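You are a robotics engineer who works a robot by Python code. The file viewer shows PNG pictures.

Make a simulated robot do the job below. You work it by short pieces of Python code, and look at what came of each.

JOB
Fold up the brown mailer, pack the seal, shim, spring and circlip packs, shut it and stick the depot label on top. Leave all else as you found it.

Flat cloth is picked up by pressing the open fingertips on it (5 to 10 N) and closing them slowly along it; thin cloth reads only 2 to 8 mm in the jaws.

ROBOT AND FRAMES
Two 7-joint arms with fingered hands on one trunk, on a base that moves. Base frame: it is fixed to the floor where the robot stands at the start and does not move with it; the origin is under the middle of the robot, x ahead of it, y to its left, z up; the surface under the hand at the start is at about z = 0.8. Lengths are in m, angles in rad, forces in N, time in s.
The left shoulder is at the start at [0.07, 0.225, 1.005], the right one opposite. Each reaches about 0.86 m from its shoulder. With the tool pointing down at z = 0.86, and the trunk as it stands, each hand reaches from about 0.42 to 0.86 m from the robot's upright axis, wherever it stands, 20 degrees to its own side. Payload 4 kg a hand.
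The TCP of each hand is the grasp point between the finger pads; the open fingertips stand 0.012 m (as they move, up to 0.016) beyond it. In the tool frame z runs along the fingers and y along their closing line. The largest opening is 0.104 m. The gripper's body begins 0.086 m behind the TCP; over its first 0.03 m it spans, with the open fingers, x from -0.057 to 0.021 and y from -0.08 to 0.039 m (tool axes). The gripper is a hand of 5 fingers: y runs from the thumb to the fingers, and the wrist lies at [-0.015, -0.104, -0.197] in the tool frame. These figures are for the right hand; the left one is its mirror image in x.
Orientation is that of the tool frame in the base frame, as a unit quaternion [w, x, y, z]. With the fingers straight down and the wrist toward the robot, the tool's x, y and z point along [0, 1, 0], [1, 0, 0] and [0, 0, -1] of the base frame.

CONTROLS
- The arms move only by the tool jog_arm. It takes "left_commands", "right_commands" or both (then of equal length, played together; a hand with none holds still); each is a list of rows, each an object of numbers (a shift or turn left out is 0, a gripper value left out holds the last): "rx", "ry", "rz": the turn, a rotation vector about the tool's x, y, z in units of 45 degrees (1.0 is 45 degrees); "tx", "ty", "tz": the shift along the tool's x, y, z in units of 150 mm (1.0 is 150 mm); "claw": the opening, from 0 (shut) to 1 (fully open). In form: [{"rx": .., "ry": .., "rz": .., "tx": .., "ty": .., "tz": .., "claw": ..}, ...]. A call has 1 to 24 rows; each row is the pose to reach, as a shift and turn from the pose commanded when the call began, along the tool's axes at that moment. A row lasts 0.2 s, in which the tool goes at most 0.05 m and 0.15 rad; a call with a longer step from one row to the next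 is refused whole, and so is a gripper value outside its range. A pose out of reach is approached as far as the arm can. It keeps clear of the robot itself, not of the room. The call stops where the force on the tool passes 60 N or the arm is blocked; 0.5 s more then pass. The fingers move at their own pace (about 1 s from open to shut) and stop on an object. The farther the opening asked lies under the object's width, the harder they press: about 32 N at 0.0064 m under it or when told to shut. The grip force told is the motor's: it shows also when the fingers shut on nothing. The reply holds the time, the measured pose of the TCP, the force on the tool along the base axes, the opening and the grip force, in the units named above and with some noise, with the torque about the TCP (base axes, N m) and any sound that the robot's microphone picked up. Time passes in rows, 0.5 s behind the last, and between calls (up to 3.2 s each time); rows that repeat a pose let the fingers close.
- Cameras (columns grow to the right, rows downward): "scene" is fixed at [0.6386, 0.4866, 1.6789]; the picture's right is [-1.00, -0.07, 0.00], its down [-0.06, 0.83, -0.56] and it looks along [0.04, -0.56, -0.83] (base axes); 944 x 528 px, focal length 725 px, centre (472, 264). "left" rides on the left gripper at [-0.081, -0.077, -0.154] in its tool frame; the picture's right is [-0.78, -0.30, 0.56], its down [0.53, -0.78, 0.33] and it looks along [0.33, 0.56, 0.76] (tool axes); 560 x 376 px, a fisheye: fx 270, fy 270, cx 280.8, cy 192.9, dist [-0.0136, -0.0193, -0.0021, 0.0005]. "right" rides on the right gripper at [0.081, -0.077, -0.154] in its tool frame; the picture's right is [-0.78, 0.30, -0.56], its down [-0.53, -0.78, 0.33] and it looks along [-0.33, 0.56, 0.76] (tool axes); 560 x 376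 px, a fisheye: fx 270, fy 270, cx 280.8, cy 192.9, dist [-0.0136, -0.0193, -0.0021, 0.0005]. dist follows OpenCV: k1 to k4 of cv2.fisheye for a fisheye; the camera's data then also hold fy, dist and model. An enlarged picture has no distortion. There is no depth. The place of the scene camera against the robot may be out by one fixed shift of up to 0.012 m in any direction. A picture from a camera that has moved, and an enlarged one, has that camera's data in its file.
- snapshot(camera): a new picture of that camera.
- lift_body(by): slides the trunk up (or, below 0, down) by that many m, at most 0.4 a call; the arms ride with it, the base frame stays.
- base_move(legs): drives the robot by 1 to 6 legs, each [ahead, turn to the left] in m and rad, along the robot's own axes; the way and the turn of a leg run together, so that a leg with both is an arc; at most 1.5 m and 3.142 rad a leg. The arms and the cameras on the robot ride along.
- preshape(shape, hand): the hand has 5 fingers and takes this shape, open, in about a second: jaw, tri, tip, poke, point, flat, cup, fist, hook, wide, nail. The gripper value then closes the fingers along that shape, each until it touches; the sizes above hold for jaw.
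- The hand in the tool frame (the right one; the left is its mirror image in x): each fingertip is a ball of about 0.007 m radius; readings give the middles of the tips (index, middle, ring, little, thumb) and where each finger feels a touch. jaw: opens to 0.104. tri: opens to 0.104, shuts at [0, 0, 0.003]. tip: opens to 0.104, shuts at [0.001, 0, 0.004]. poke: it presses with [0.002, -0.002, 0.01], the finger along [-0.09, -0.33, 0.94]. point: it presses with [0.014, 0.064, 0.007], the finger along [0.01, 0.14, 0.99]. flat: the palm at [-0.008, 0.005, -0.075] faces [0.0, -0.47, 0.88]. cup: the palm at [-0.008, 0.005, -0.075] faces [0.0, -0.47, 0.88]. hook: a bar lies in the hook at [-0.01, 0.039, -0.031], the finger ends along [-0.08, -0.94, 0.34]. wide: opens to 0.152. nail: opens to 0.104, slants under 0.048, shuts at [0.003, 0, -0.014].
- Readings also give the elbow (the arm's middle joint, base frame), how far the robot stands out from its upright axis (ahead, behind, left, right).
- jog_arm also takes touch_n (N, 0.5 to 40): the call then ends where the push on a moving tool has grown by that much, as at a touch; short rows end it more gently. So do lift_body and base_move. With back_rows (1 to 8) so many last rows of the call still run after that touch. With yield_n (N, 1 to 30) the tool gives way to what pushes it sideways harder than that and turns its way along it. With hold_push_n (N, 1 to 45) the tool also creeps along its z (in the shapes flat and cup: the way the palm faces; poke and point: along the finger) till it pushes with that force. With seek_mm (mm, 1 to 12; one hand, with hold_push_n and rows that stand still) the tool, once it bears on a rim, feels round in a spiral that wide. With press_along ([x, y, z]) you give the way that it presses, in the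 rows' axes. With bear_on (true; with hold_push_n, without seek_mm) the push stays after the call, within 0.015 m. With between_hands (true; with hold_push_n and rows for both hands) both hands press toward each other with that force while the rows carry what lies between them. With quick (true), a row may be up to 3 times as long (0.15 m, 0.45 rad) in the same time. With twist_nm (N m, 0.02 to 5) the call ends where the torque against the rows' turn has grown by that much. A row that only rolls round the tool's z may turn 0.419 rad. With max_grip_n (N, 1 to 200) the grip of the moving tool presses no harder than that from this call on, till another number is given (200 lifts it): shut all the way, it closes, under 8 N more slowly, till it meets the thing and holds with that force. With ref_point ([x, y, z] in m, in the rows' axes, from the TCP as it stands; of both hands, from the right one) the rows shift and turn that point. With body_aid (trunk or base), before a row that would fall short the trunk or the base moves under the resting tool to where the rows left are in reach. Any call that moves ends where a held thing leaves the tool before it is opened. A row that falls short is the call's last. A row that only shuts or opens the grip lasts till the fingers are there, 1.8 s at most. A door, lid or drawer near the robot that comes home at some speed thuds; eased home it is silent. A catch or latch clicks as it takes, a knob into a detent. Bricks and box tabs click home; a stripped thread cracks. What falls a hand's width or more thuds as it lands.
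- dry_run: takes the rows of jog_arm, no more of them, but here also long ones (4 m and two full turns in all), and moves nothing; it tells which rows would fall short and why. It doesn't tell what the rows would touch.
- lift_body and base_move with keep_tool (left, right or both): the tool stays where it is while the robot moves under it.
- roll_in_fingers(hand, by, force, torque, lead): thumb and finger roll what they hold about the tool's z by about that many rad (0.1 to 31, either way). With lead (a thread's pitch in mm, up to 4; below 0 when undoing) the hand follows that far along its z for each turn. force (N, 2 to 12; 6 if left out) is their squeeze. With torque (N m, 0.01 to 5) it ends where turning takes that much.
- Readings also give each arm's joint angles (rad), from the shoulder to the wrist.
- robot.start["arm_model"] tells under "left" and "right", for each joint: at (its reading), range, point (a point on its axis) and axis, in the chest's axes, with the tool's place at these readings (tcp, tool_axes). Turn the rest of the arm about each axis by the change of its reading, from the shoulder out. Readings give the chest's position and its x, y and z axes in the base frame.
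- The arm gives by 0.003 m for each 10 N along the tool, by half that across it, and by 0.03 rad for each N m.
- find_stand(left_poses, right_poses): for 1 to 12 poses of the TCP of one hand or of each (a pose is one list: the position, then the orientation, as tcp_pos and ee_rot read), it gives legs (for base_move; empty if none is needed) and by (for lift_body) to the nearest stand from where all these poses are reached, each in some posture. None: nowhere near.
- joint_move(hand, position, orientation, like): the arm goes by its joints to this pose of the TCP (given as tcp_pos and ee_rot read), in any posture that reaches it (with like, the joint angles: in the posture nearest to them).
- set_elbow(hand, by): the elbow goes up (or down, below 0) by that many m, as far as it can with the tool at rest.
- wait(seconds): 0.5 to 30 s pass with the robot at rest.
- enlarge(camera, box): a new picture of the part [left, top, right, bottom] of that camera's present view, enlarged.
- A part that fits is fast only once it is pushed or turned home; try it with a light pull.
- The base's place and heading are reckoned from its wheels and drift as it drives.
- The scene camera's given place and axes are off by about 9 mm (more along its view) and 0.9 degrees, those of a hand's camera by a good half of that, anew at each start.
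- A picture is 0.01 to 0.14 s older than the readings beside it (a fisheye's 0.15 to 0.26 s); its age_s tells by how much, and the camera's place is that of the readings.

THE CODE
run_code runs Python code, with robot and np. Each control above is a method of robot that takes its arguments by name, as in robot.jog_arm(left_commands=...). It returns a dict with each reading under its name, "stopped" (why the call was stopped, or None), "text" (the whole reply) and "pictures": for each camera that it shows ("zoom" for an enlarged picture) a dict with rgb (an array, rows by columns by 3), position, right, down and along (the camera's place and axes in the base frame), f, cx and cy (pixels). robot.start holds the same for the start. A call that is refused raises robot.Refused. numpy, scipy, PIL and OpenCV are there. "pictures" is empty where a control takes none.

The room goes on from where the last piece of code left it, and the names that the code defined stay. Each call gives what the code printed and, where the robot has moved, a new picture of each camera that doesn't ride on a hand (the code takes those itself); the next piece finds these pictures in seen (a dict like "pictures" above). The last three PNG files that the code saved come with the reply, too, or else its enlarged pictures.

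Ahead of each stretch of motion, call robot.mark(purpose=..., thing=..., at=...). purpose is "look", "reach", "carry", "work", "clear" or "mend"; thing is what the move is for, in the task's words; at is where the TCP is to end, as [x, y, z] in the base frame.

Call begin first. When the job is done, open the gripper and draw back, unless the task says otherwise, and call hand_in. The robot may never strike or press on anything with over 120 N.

Request:
begin()

```text
The code runs in /workdir/runs/start0.
t: 0.0
left_tcp_pos: [0.512, 0.1852, 1.037]
left_ee_rot: [0.0, 0.708, 0.707, 0.0]
left_force: [0.5, -0.3, 0.0]
left_torque: [-0.02, 0.0, 0.01]
left_grip_width: 0.1036
left_grasp_force: 0.0
left_shape: jaw
left_fingertips: [[-0.006, 0.0573, 0.0031], [0.0116, 0.0586, 0.004], [0.0286, 0.0606, -0.0001], [0.0423, 0.0577, -0.0188], [0.0002, -0.0593, 0.0022]]
left_joint angles: [1.592, 0.672, -0.808, 1.887, 1.183, -2.011, 0.939]
left_elbow: [0.3387, 0.4177, 1.0255]
right_tcp_pos: [0.5267, -0.1786, 1.0848]
right_ee_rot: [0.0, 0.707, 0.707, 0.0]
right_force: [0.8, -0.1, -0.5]
right_torque: [0.02, 0.02, 0.02]
right_grip_width: 0.1034
right_grasp_force: 0.1
right_shape: jaw
right_fingertips: [[0.0056, 0.0576, 0.0024], [-0.0114, 0.0594, 0.0045], [-0.0281, 0.0589, -0.0005], [-0.0424, 0.0571, -0.0189], [0.0003, -0.0595, 0.0019]]
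right_joint angles: [1.925, 0.703, -1.14, 1.717, 1.381, -1.836, 0.941]
right_elbow: [0.3122, -0.4242, 1.1012]
trunk travel left (down, up): [-0.5, 0.44]
robot x, y, heading: [-0.0016, 0.0001, 0.002]
stands out: [0.602, 0.27, 0.499, 0.502]
chest position: [-0.0011, -0.0001, 1.0057]
chest axes: [[1.0, 0.0, -0.0002], [0.0, 1.0, 0.0], [0.0002, 0.0, 1.0]]
at 0 s; pictures: scene
```

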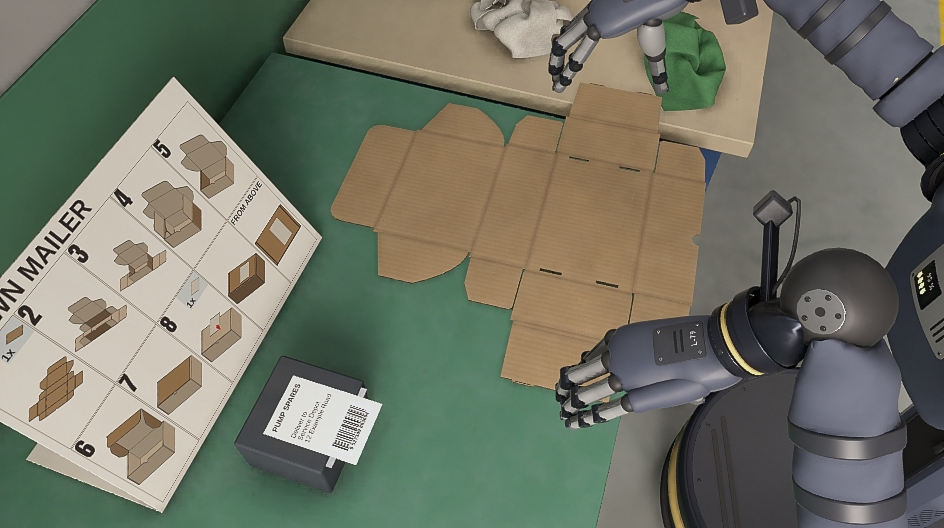

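```python
import numpy as np, cv2
from PIL import Image
print(robot.start.keys())
print(robot.start['arm_model'])
def save(p,name):
    Image.fromarray(np.asarray(p['rgb']).astype(np.uint8)).save(name)
r=robot.enlarge(camera='scene',box=[0,60,340,300]); save(r['pictures']['zoom'],'a.png')
r=robot.enlarge(camera='scene',box=[0,280,340,528]); save(r['pictures']['zoom'],'b.png')
r=robot.snapshot(camera='left'); print(r.keys()); L=r['pictures']['left']
r=robot.snapshot(camera='right'); R=r['pictures']['right']
Image.fromarray(np.vstack([L['rgb'],R['rgb']]).astype(np.uint8)).save('c.png')
print({k:v for k,v in L.items() if k!='rgb'})
print({k:v for k,v in robot.start['pictures']['scene'].items() if k!='rgb'})
```

```text
dict_keys(['stopped', 'text', 't', 'left_tcp_pos', 'left_ee_rot', 'left_force', 'left_torque', 'left_grip_width', 'left_grasp_force', 'left_shape', 'left_fingertips', 'left_joint angles', 'left_elbow', 'right_tcp_pos', 'right_ee_rot', 'right_force', 'right_torque', 'right_grip_width', 'right_grasp_force', 'right_shape', 'right_fingertips', 'right_joint angles', 'right_elbow', 'trunk travel left (down, up)', 'robot x, y, heading', 'stands out', 'chest position', 'chest axes', 'pictures', 'arm_model'])
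{'left': {'at': [1.59261, 0.67213, -0.80739, 1.88583, 1.18298, -2.0101, 0.93916], 'range': [[-1.15192, 2.96706], [-0.40143, 2.56563], [-2.56563, 2.56563], [0.03491, 2.51327], [-2.86234, 2.86234], [-2.00713, 2.00713], [-3.00197, 3.00197]], 'point': [[0.0698, 0.155, 0.0001], [0.0698, 0.225, 0.0001], [0.1473, 0.2866, 0.0018], [0.3367, 0.4192, 0.0198], [0.3712, 0.355, 0.09], [0.4072, 0.2011, 0.2294], [0.4403, 0.2011, 0.1855]], 'axis': [[0.0, -1.0, 0.0], [-0.0219, 0.0, 0.9998], [-0.7823, -0.6227, -0.0172], [0.4462, -0.541, -0.7129], [-0.1708, 0.7305, -0.6612], [-0.6445, -0.5904, -0.4858], [-0.6019, 0.0, 0.7986]], 'slides': [False, False, False, False, False, False, False], 'tcp': [0.5116, 0.1861, 0.0322], 'tool_axes': [[0.0, 1.0, 0.0], [1.0, 0.0, 0.0001], [0.0001, 0.0, -1.0]]}, 'right': {'at': [1.92597, 0.70302, -1.139, 1.71723, 1.38073, -1.83591, 0.94091], 'range': [[-1.15192, 2.96706], [-0.40143, 2.56563], [-2.56563, 2.56563], [0.03491, 2.51327], [-2.86234, 2.86234], [-2.00713, 2.00713], [-3.00197, 3.00197]], 'point': [[0.0698, -0.155, 0.0001], [0.0698, -0.225, 0.0001], [0.1406, -0.289, 0.0264], [0.3139, -0.4245, 0.0996], [0.3587, -0.3579, 0.1613], [0.4211, -0.1935, 0.2776], [0.4542, -0.1935, 0.2337]], 'axis': [[0.0, -1.0, 0.0], [0.3479, 0.0, -0.9375], [0.7152, -0.6465, 0.2654], [-0.5697, -0.3193, 0.7573], [0.2961, 0.7798, 0.5516], [0.6452, -0.5891, 0.4864], [0.602, 0.0001, -0.7985]], 'slides': [False, False, False, False, False, False, False], 'tcp': [0.5256, -0.1785, 0.0804], 'tool_axes': [[0.0, 1.0, 0.0001], [1.0, 0.0, 0.0003], [0.0003, 0.0001, -1.0]]}}
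dict_keys(['stopped', 'text', 'taken', 'pictures'])
{'position': array([0.4355, 0.1051, 1.1917]), 'right': array([-0.296 , -0.7765, -0.5562]), 'down': array([-0.7767,  0.5346, -0.333 ]), 'along': array([ 0.5559,  0.3334, -0.7614]), 'f': 270.0, 'cx': 280.8, 'cy': 192.9, 'fy': 270.0, 'dist': array([-0.0136, -0.0193, -0.0021,  0.0005]), 'model': 'fisheye', 'age_s': 0.202}
{'position': array([0.6386, 0.4866, 1.6789]), 'right': array([-0.9972, -0.0749,  0.    ]), 'down': array([-0.0622,  0.8279, -0.5575]), 'along': array([ 0.0418, -0.5559, -0.8302]), 'f': 725.3, 'cx': 472.0, 'cy': 264.0, 'age_s': 0.114}
at 0 s; pictures: a.png, b.png, c.png
```

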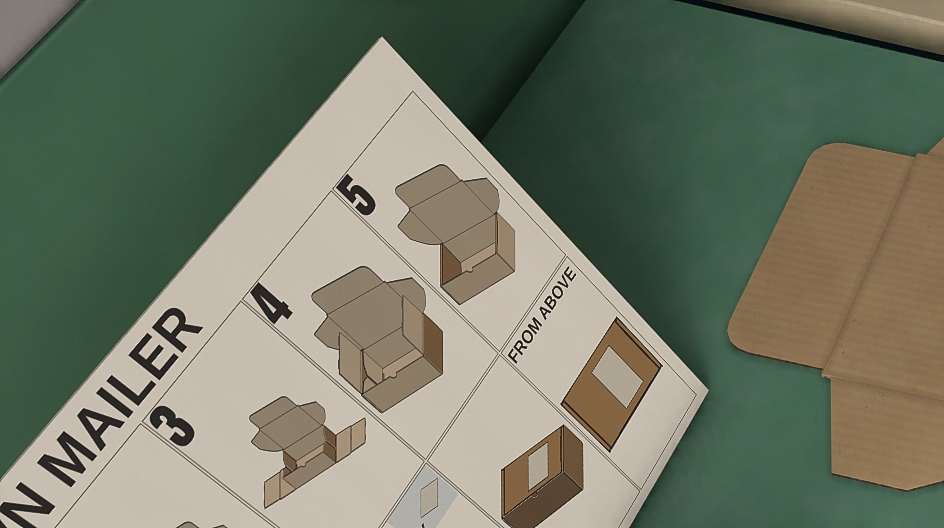

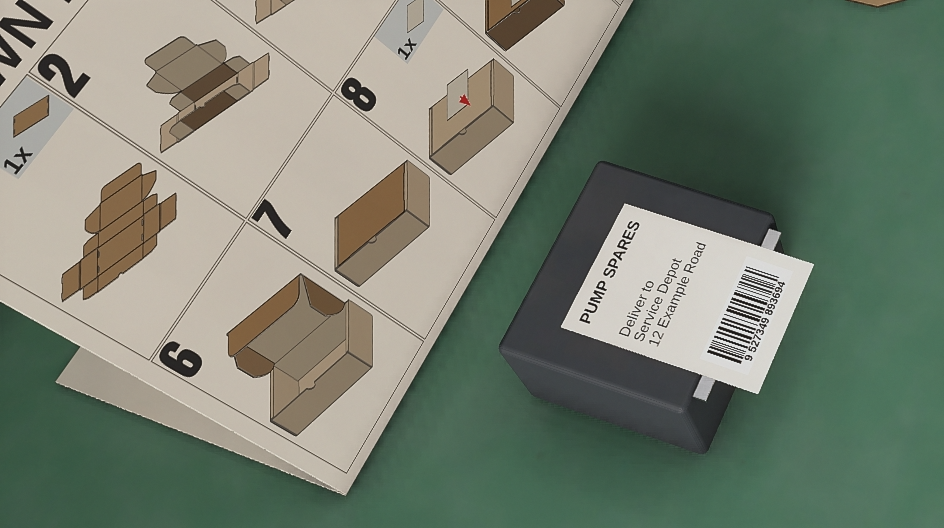

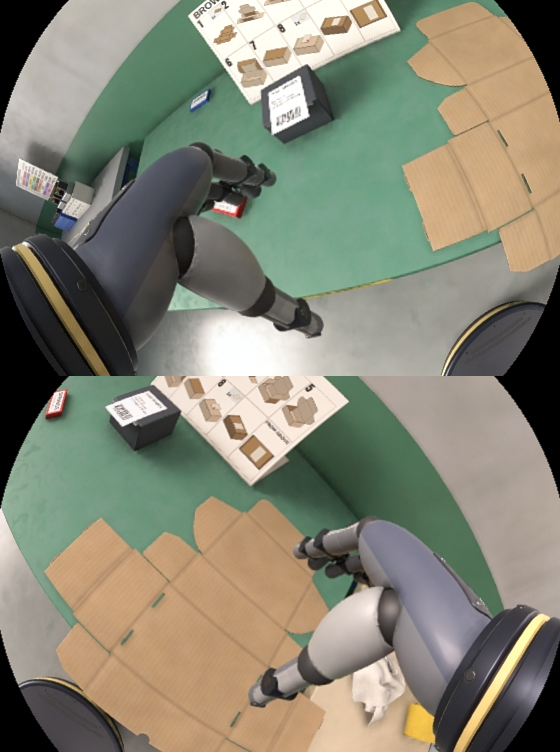

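```python
def zoom(cam,box):
    return robot.enlarge(camera=cam,box=box)['pictures']['zoom']
def rot(img,ang):
    return np.array(Image.fromarray(np.asarray(img).astype(np.uint8)).rotate(ang,resample=Image.BICUBIC,expand=True))
ims=[]
for c in [(100,325),(140,265),(172,212),(207,165),(140,445),(180,385)]:
    z=zoom('scene',[c[0]-50,c[1]-50,c[0]+50,c[1]+50])
    im=np.asarray(z['rgb']).astype(np.uint8); print(im.shape)
    im=np.array(Image.fromarray(im).rotate(-45,resample=Image.BICUBIC))
    ims.append(cv2.resize(im,(520,520)))
Image.fromarray(np.vstack([np.hstack(ims[:3]),np.hstack(ims[3:])])).save('a.png')
save(zoom('scene',[320,60,740,400]),'b.png')
save(zoom('left',[0,40,300,260]),'c.png')
```

```text
(528, 944, 3)
(528, 944, 3)
(528, 944, 3)
(528, 944, 3)
(528, 944, 3)
(528, 944, 3)
at 0 s; pictures: a.png, b.png, c.png
```

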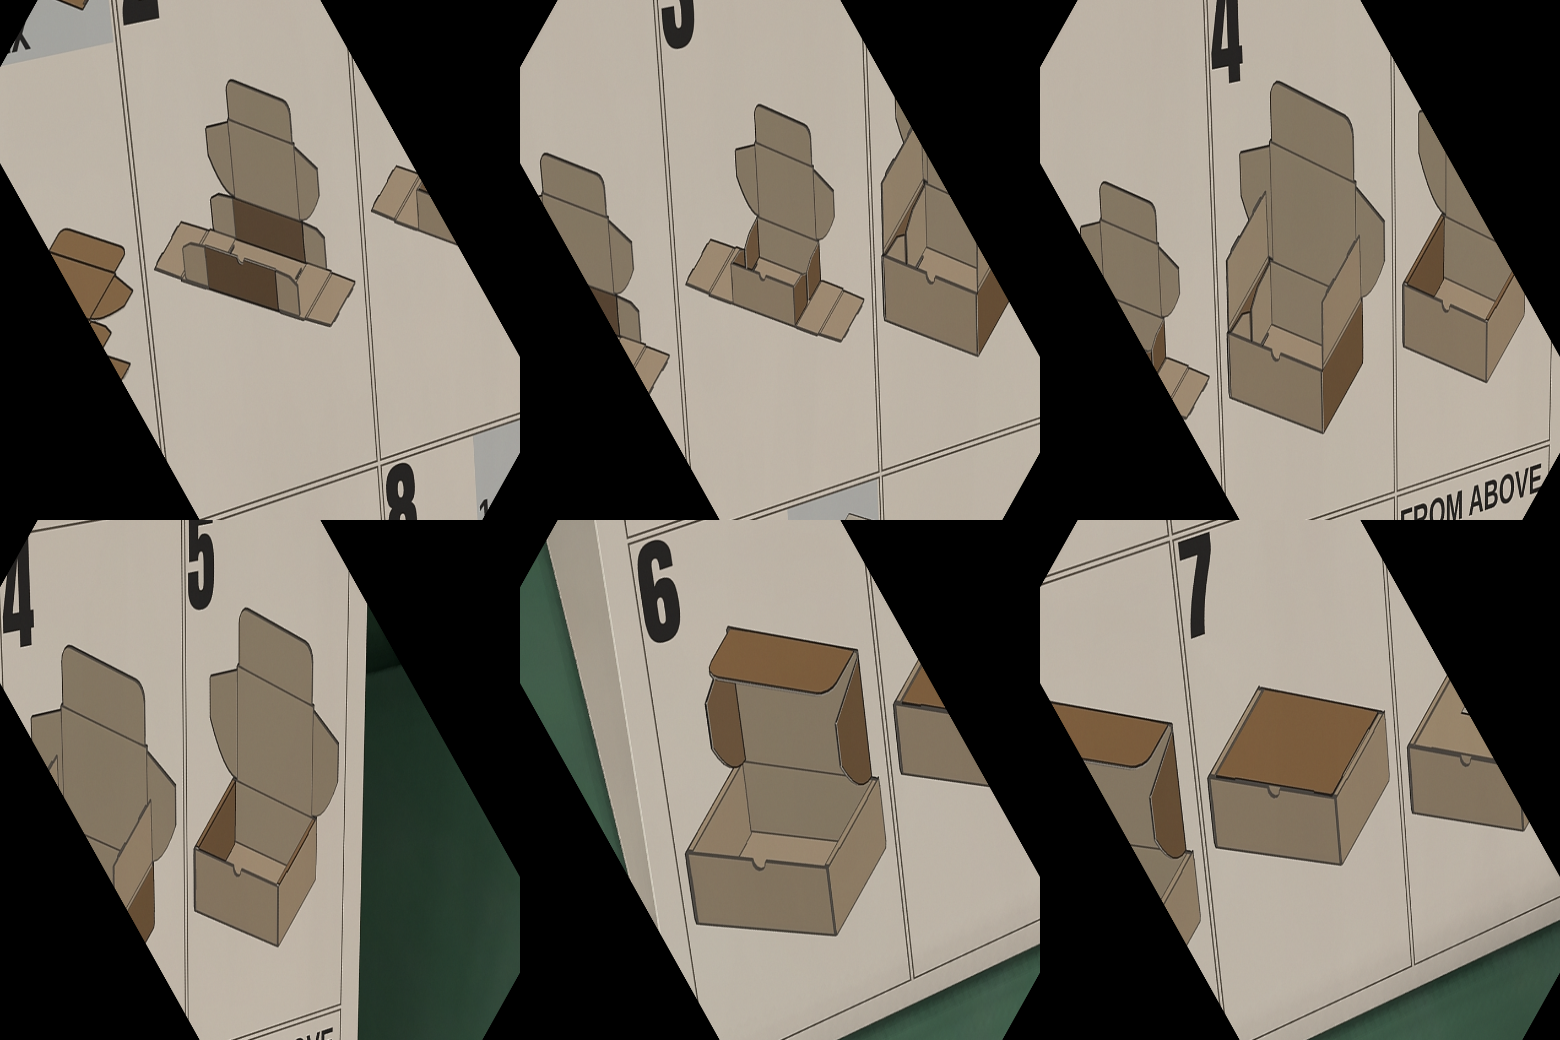

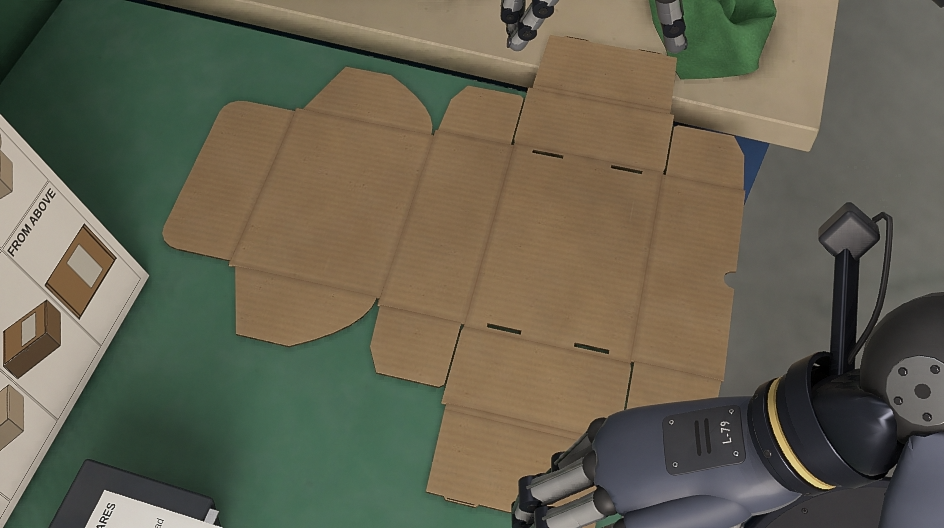

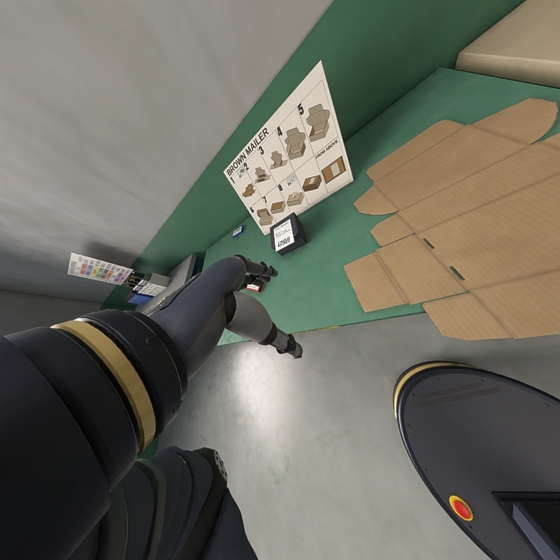

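```python
from scipy.spatial.transform import Rotation as Rot
def ray(p,uv):
    u,v=uv
    x=(u-p['cx'])/p['f']; y=(v-p['cy'])/p.get('fy',p['f'])
    if p.get('model')=='fisheye':
        td=np.hypot(x,y); k=p['dist']; t=td
        for _ in range(20):
            f=t*(1+k[0]*t**2+k[1]*t**4+k[2]*t**6+k[3]*t**8)-td
            df=1+3*k[0]*t**2+5*k[1]*t**4+7*k[2]*t**6+9*k[3]*t**8
            t-=f/df
        s=np.sin(t)/max(td,1e-9); d=np.array([x*s,y*s,np.cos(t)])
    else: d=np.array([x,y,1.0])
    w=d[0]*np.array(p['right'])+d[1]*np.array(p['down'])+d[2]*np.array(p['along'])
    return np.array(p['position']),w/np.linalg.norm(w)
def proj(p,P):
    P=np.atleast_2d(np.asarray(P,float))-np.array(p['position'])
    x=P@np.array(p['right']);y=P@np.array(p['down']);z=P@np.array(p['along'])
    if p.get('model')=='fisheye':
        r=np.hypot(x,y); t=np.arctan2(r,z); k=p['dist']
        td=t*(1+k[0]*t**2+k[1]*t**4+k[2]*t**6+k[3]*t**8)
        s=td/np.maximum(r,1e-9)
        return np.stack([p['cx']+p['f']*x*s,p['cy']+p.get('fy',p['f'])*y*s],-1)
    return np.stack([p['cx']+p['f']*x/z,p['cy']+p['f']*y/z],-1)
def onz(p,uv,z):
    o,d=ray(p,uv); return o+d*(z-o[2])/d[2]
def tri(obs):
    A=np.zeros((3,3));b=np.zeros(3)
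    for p,uv in obs:
        o,d=ray(p,uv);M=np.eye(3)-np.outer(d,d);A+=M;b+=M@o
    X=np.linalg.solve(A,b)
    return X,[float(np.linalg.norm(np.cross(X-ray(p,uv)[0],ray(p,uv)[1]))) for p,uv in obs]
def ortho(p,z,xr,yr,res=0.001):
    xs=np.arange(xr[1],xr[0],-res); ys=np.arange(yr[1],yr[0],-res)
    X,Y=np.meshgrid(xs,ys,indexing='ij')
    uv=proj(p,np.stack([X.ravel(),Y.ravel(),np.full(X.size,z)],-1)).reshape(X.shape+(2,)).astype(np.float32)
    return cv2.remap(np.asarray(p['rgb']).astype(np.uint8),uv[...,0],uv[...,1],cv2.INTER_CUBIC)
S0=robot.snapshot(camera='scene')['pictures']['scene']; L0=L; R0=R
np.set_printoptions(precision=4,suppress=True,linewidth=160)
a=ortho(S0,0.8,(0.25,1.2),(-0.55,0.95),0.002);b=ortho(L0,0.8,(0.25,1.2),(-0.55,0.95),0.002);c=ortho(R0,0.8,(0.25,1.2),(-0.55,0.95),0.002)
Image.fromarray(np.vstack([a,b,c])).save('a.png')
save(zoom('right',[20,0,130,80]),'b.png')
save(zoom('left',[160,70,290,230]),'c.png')
```

```text
at 0 s; pictures: a.png, b.png, c.png
```

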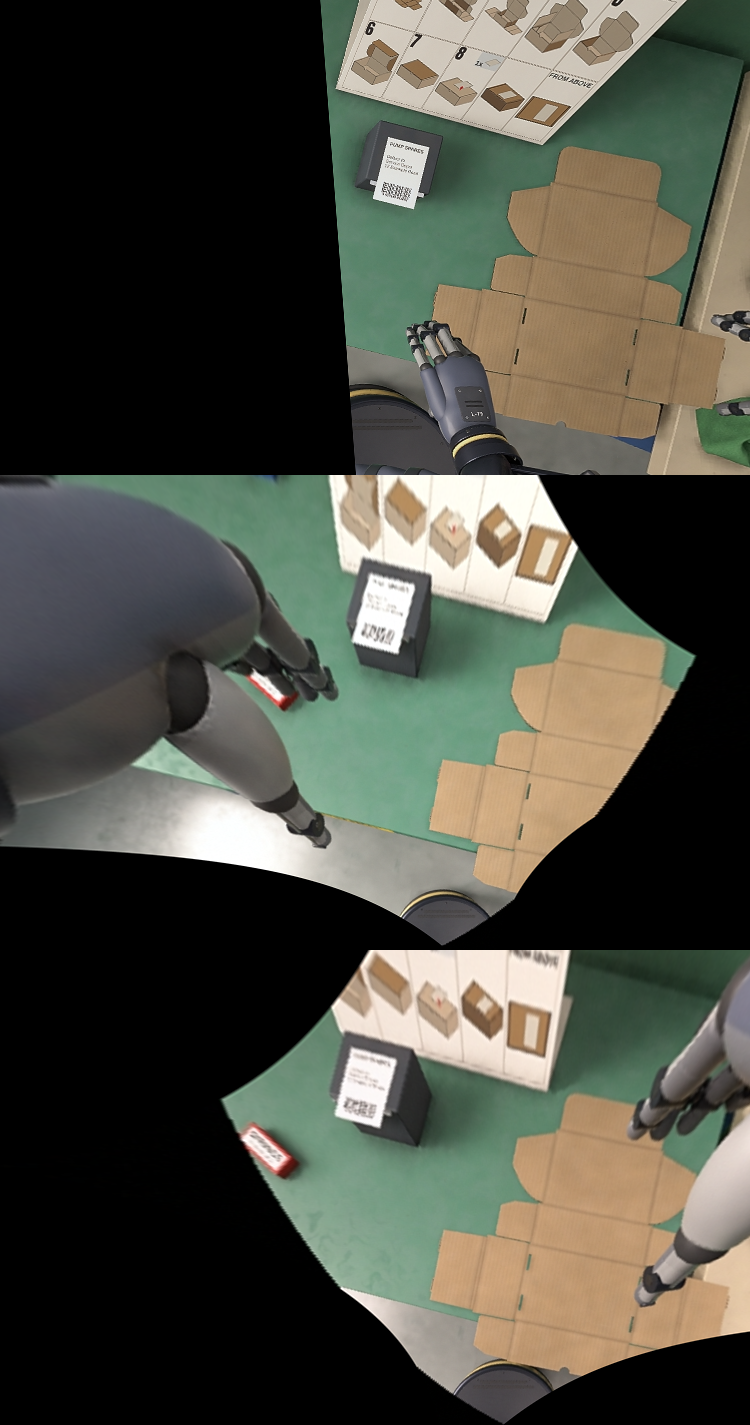

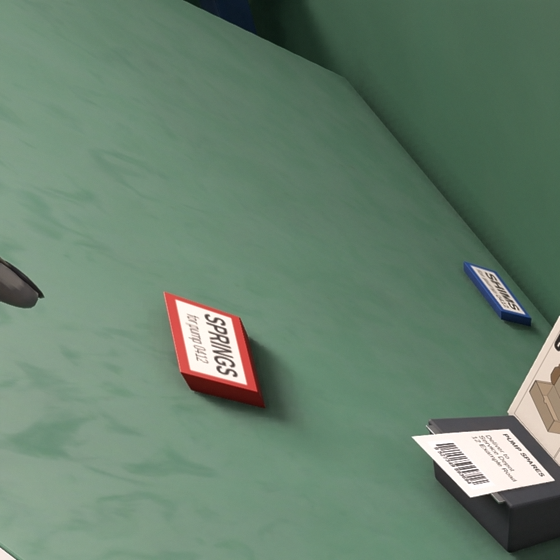

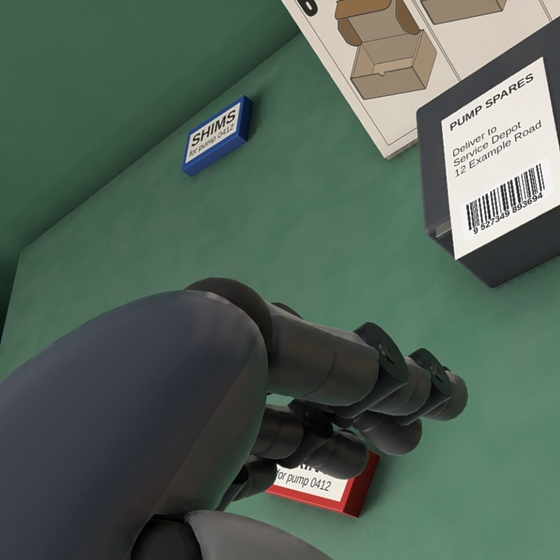

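```python
zs=[zoom('right',[340,250,500,376]),zoom('right',[300,150,560,376]),zoom('left',[0,130,160,260]),zoom('left',[100,60,240,200])]
Image.fromarray(np.vstack([np.hstack([zs[0]['rgb'],zs[1]['rgb']]),np.hstack([zs[2]['rgb'],zs[3]['rgb']])]).astype(np.uint8)).save('a.png')
save(zoom('scene',[260,0,800,200]),'b.png')
print({k:v for k,v in zs[0].items() if k!='rgb'})
```

```text
{'position': array([ 0.4491, -0.0998,  1.2383]), 'right': array([ 0.2948, -0.7764,  0.557 ]), 'down': array([-0.7769, -0.5341, -0.3334]), 'along': array([ 0.5564, -0.3345, -0.7606]), 'f': 421.3, 'cx': -95.7, 'cy': -40.0, 'age_s': 0.171}
at 0 s; pictures: a.png, b.png
```

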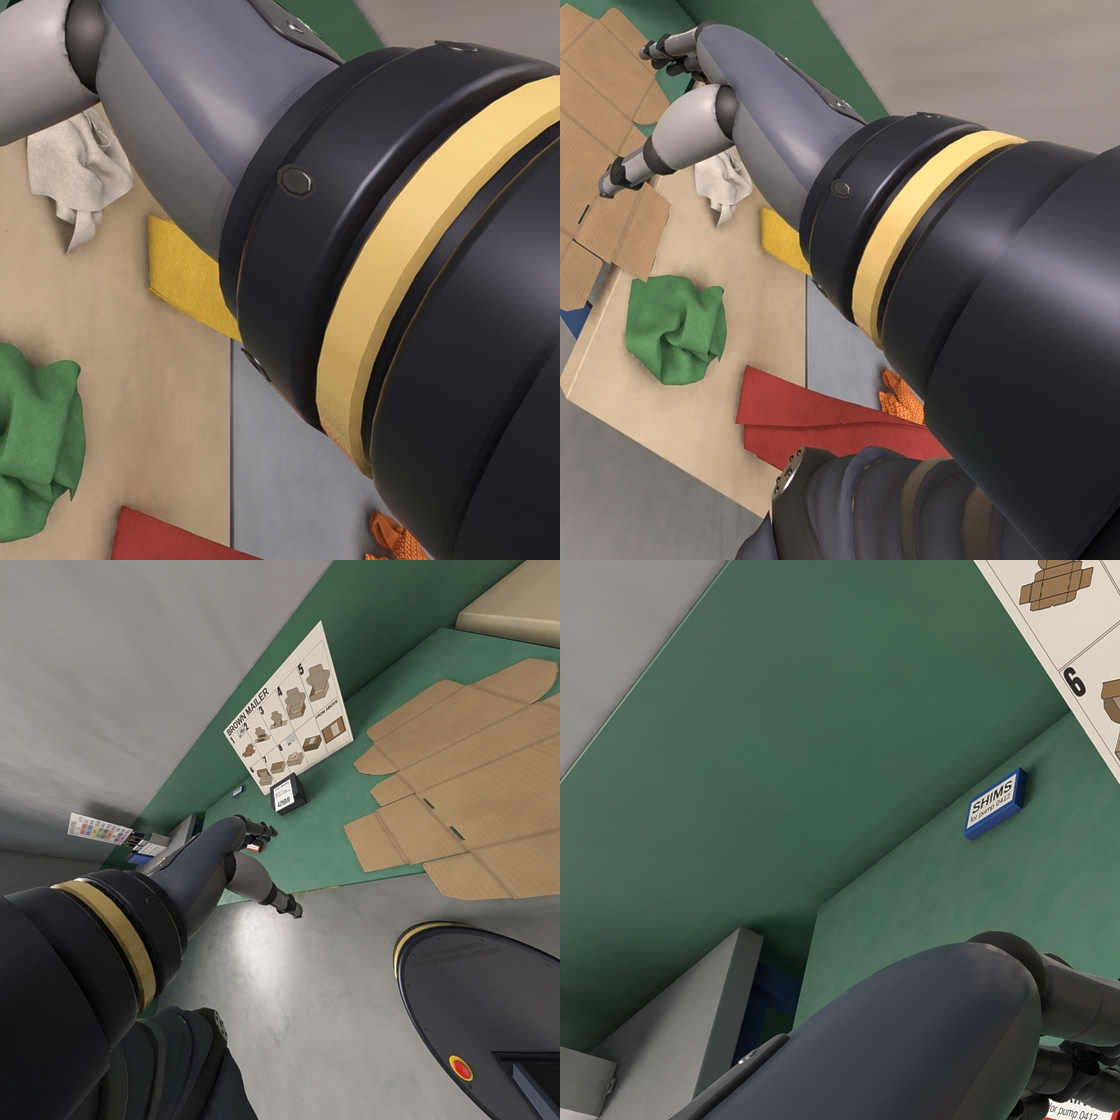

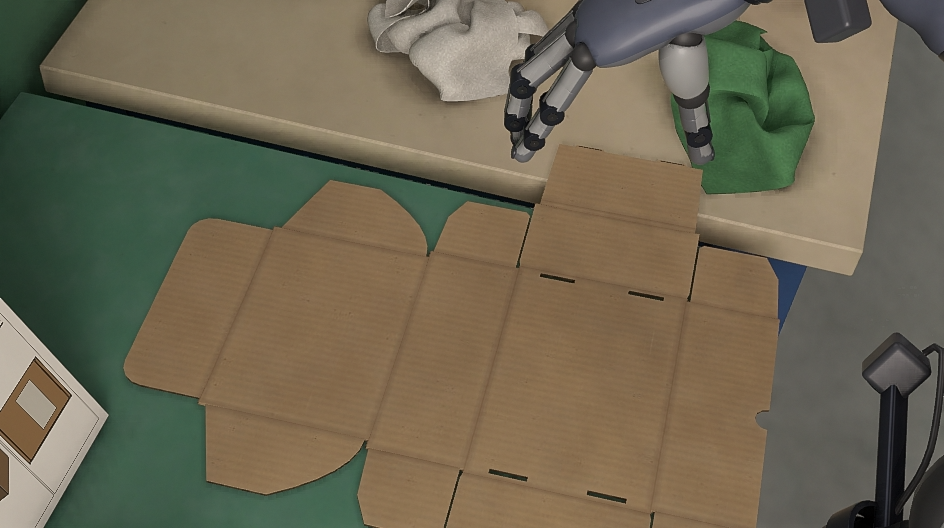

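```python
zs=[zoom('right',[0,0,100,140]),zoom('right',[150,0,400,130]),zoom('left',[130,220,260,330]),zoom('left',[10,140,110,240])]
Image.fromarray(np.vstack([np.hstack([zs[0]['rgb'],zs[1]['rgb']]),np.hstack([zs[2]['rgb'],zs[3]['rgb']])]).astype(np.uint8)).save('a.png')
zs=[zoom('right',[0,0,560,376]),zoom('left',[0,0,560,376]),zoom('left',[300,0,480,100]),zoom('right',[0,0,20,20])]
Image.fromarray(np.vstack([np.hstack([zs[0]['rgb'],zs[1]['rgb']]),np.hstack([zs[2]['rgb'],zs[3]['rgb']])]).astype(np.uint8)).save('b.png')
```

```text
at 0 s; pictures: a.png, b.png
```

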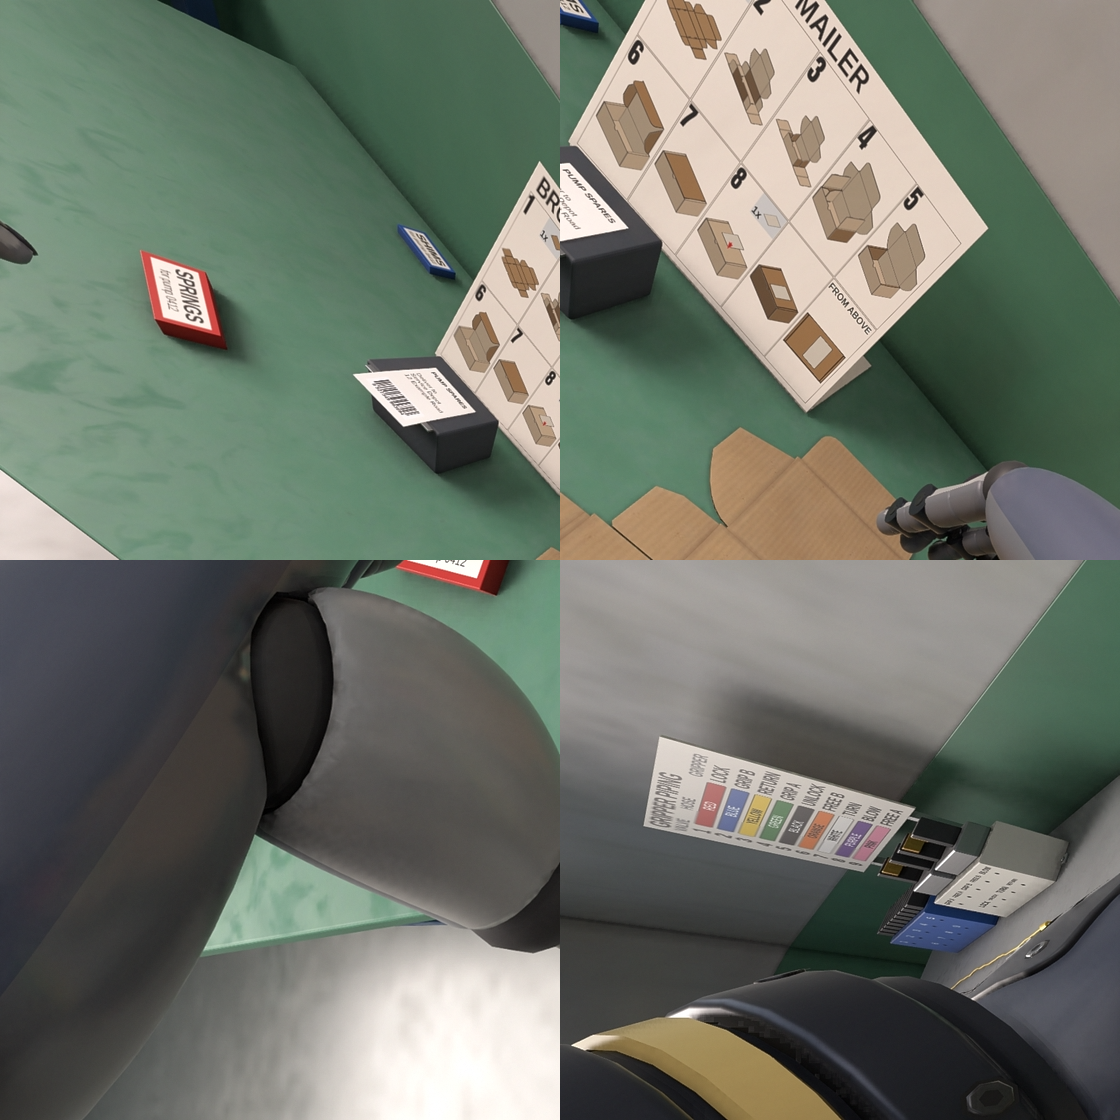

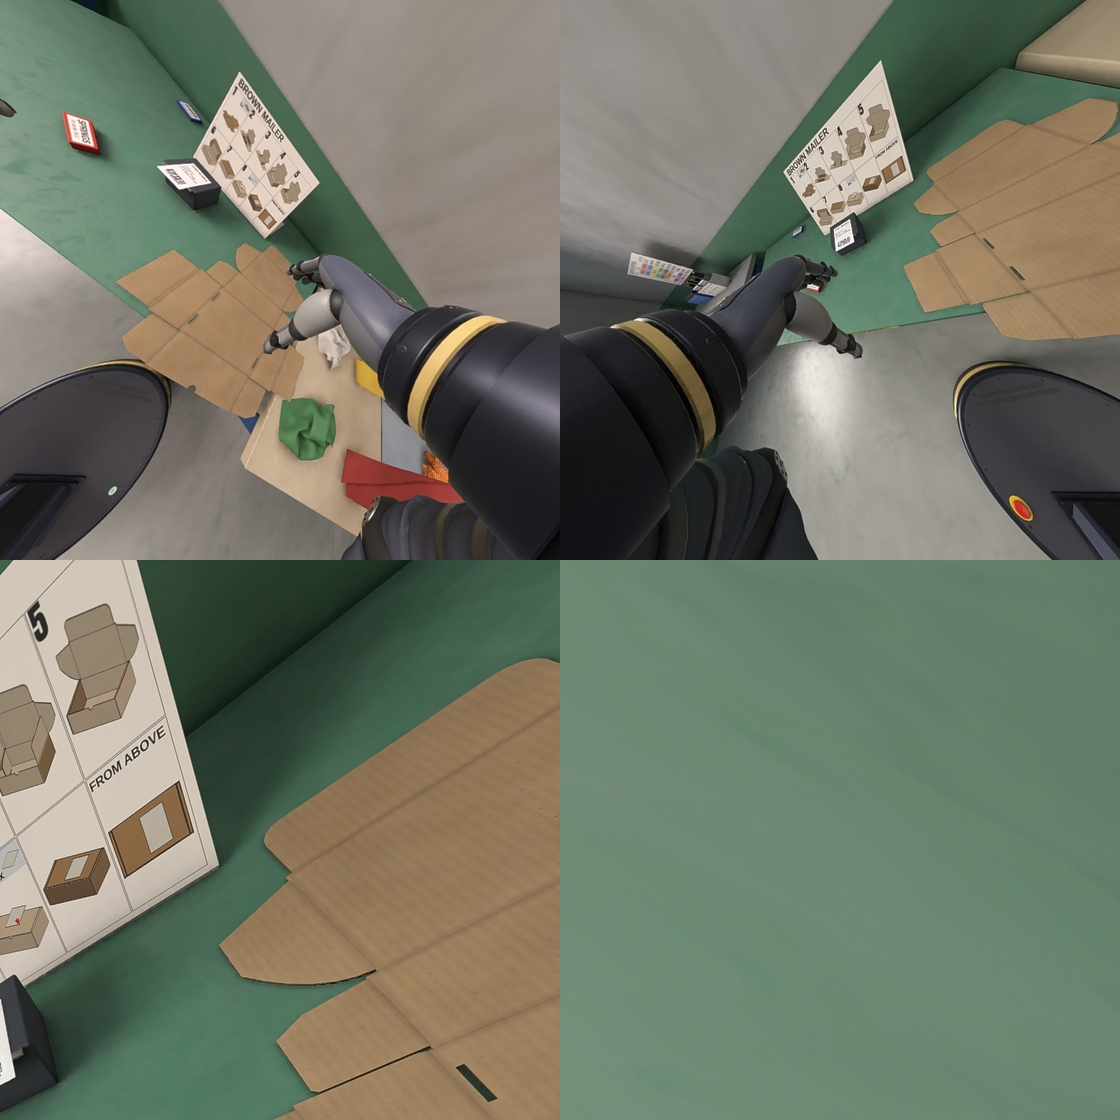

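```python
ZR=zoom('right',[0,0,100,140]); ZR2=zoom('right',[0,0,30,376]); ZL=zoom('left',[60,40,300,330])
a=ortho(ZR,0.8,(0.25,1.6),(-0.55,1.5),0.003);b=ortho(ZL,0.8,(0.25,1.6),(-0.55,1.5),0.003);c=ortho(ZR2,0.8,(0.25,1.6),(-0.55,1.5),0.003)
Image.fromarray(np.vstack([a,b,c])).save('a.png')
ZS=zoom('scene',[480,100,730,340]); ZR3=zoom('right',[40,180,300,376]); ZL3=zoom('left',[400,80,560,280])
save(ZS,'b.png'); Image.fromarray(np.hstack([ZR3['rgb'],ZL3['rgb']]).astype(np.uint8)).save('c.png')
```

```text
at 0 s; pictures: a.png, b.png, c.png
```

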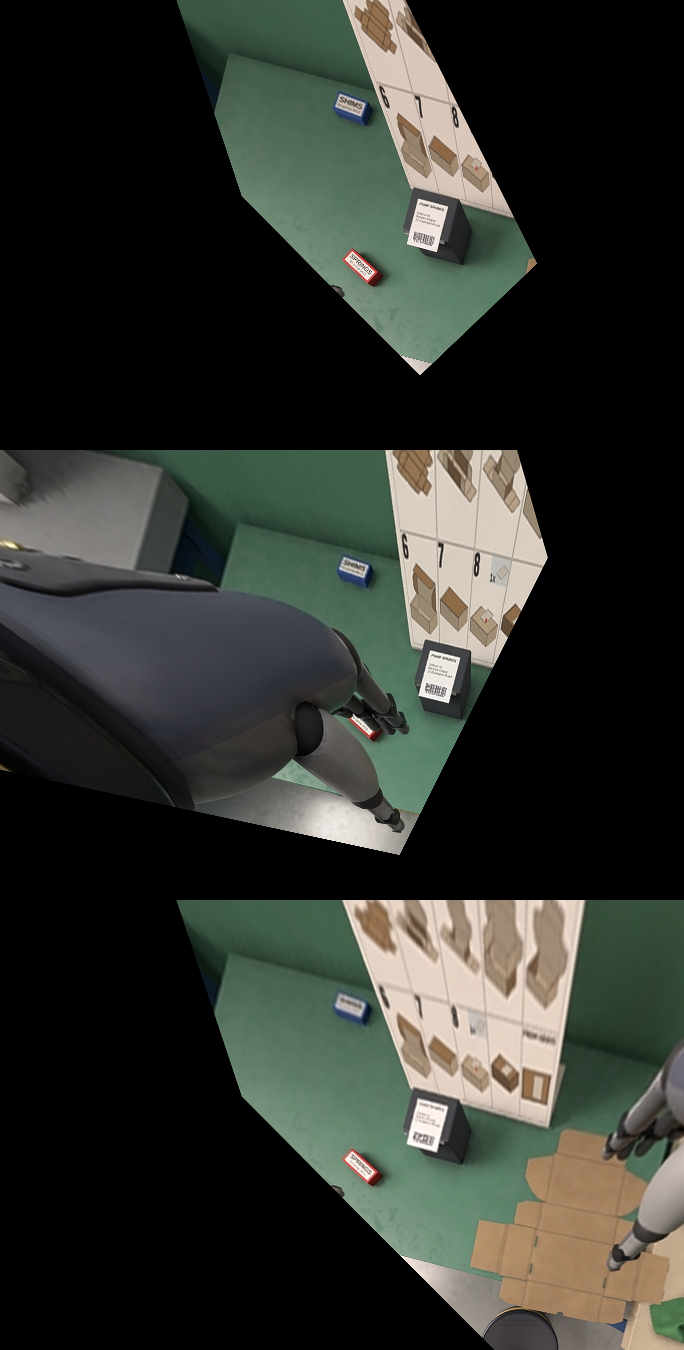

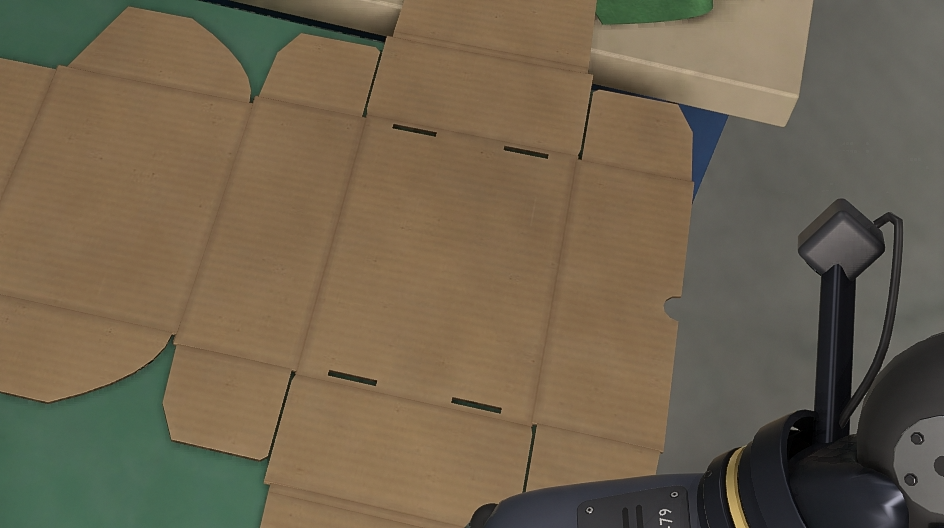

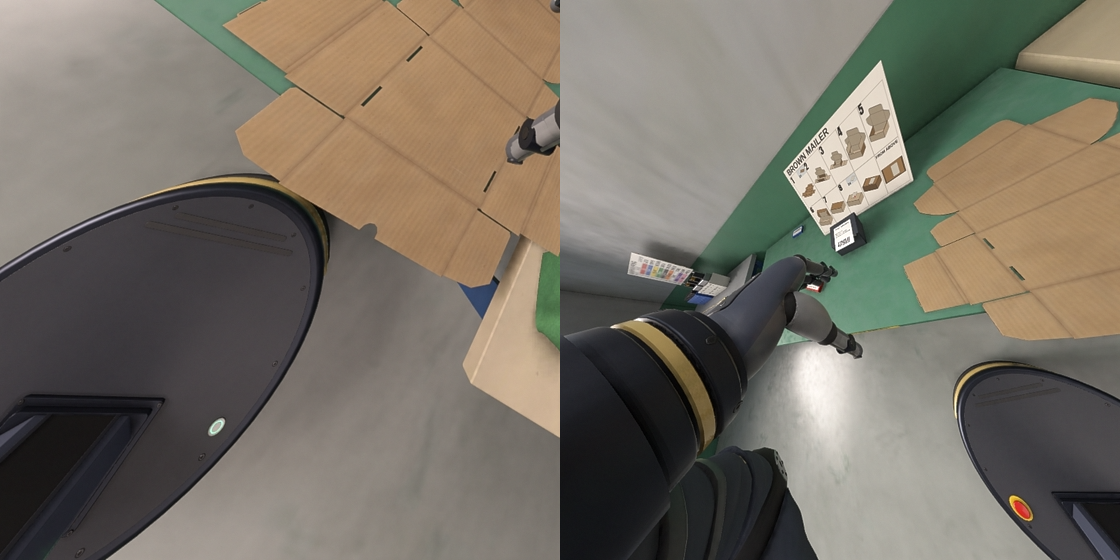

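```python
def mosaic(cam,boxes,z,xr,yr,res):
    out=None;zs=[]
    for b in boxes:
        p=zoom(cam,b);zs.append(p);o=ortho(p,z,xr,yr,res)
        m=ortho({**p,'rgb':np.full_like(np.asarray(p['rgb']),255)},z,xr,yr,res)[...,0]>254
        if out is None: out=o
        else: out[m]=o[m]
    return out,zs
boxes=[[x,y,x+236,y+132] for x in (310,510) for y in (70,180,290)]
M0,ZS0=mosaic('scene',boxes,0.803,(0.30,0.95),(-0.55,0.15),0.0005)
def grid(img,xr,yr,res,step=0.05):
    img=img.copy()
    for x in np.arange(np.ceil(xr[0]/step)*step,xr[1],step):
        r=int(round((xr[1]-x)/res)); cv2.line(img,(0,r),(12,r),(255,255,0),1); cv2.putText(img,'%.2f'%x,(14,r+4),0,0.4,(255,255,0),1)
    for y in np.arange(np.ceil(yr[0]/step)*step,yr[1],step):
        c=int(round((yr[1]-y)/res)); cv2.line(img,(c,0),(c,12),(255,255,0),1); cv2.putText(img,'%.2f'%y,(c-15,25),0,0.4,(255,255,0),1)
    return img
Image.fromarray(grid(M0,(0.30,0.95),(-0.55,0.15),0.0005)).save('a.png')
boxes=[[40,130,170,260],[130,110,260,240],[200,110,330,240],[50,230,180,360],[150,240,280,370],[230,240,360,376]]
MR,ZR0=mosaic('right',boxes,0.803,(0.30,0.95),(-0.55,0.15),0.0005)
Image.fromarray(grid(MR,(0.30,0.95),(-0.55,0.15),0.0005)).save('b.png')
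boxes=[[390,130,520,260],[400,0,530,130],[430,60,560,190],[470,180,560,280]]
ML,ZL0=mosaic('left',boxes[::-1],0.803,(0.30,0.95),(-0.55,0.15),0.0005)
Image.fromarray(grid(ML,(0.30,0.95),(-0.55,0.15),0.0005)).save('c.png')
```

```text
at 0 s; pictures: a.png, b.png, c.png
```

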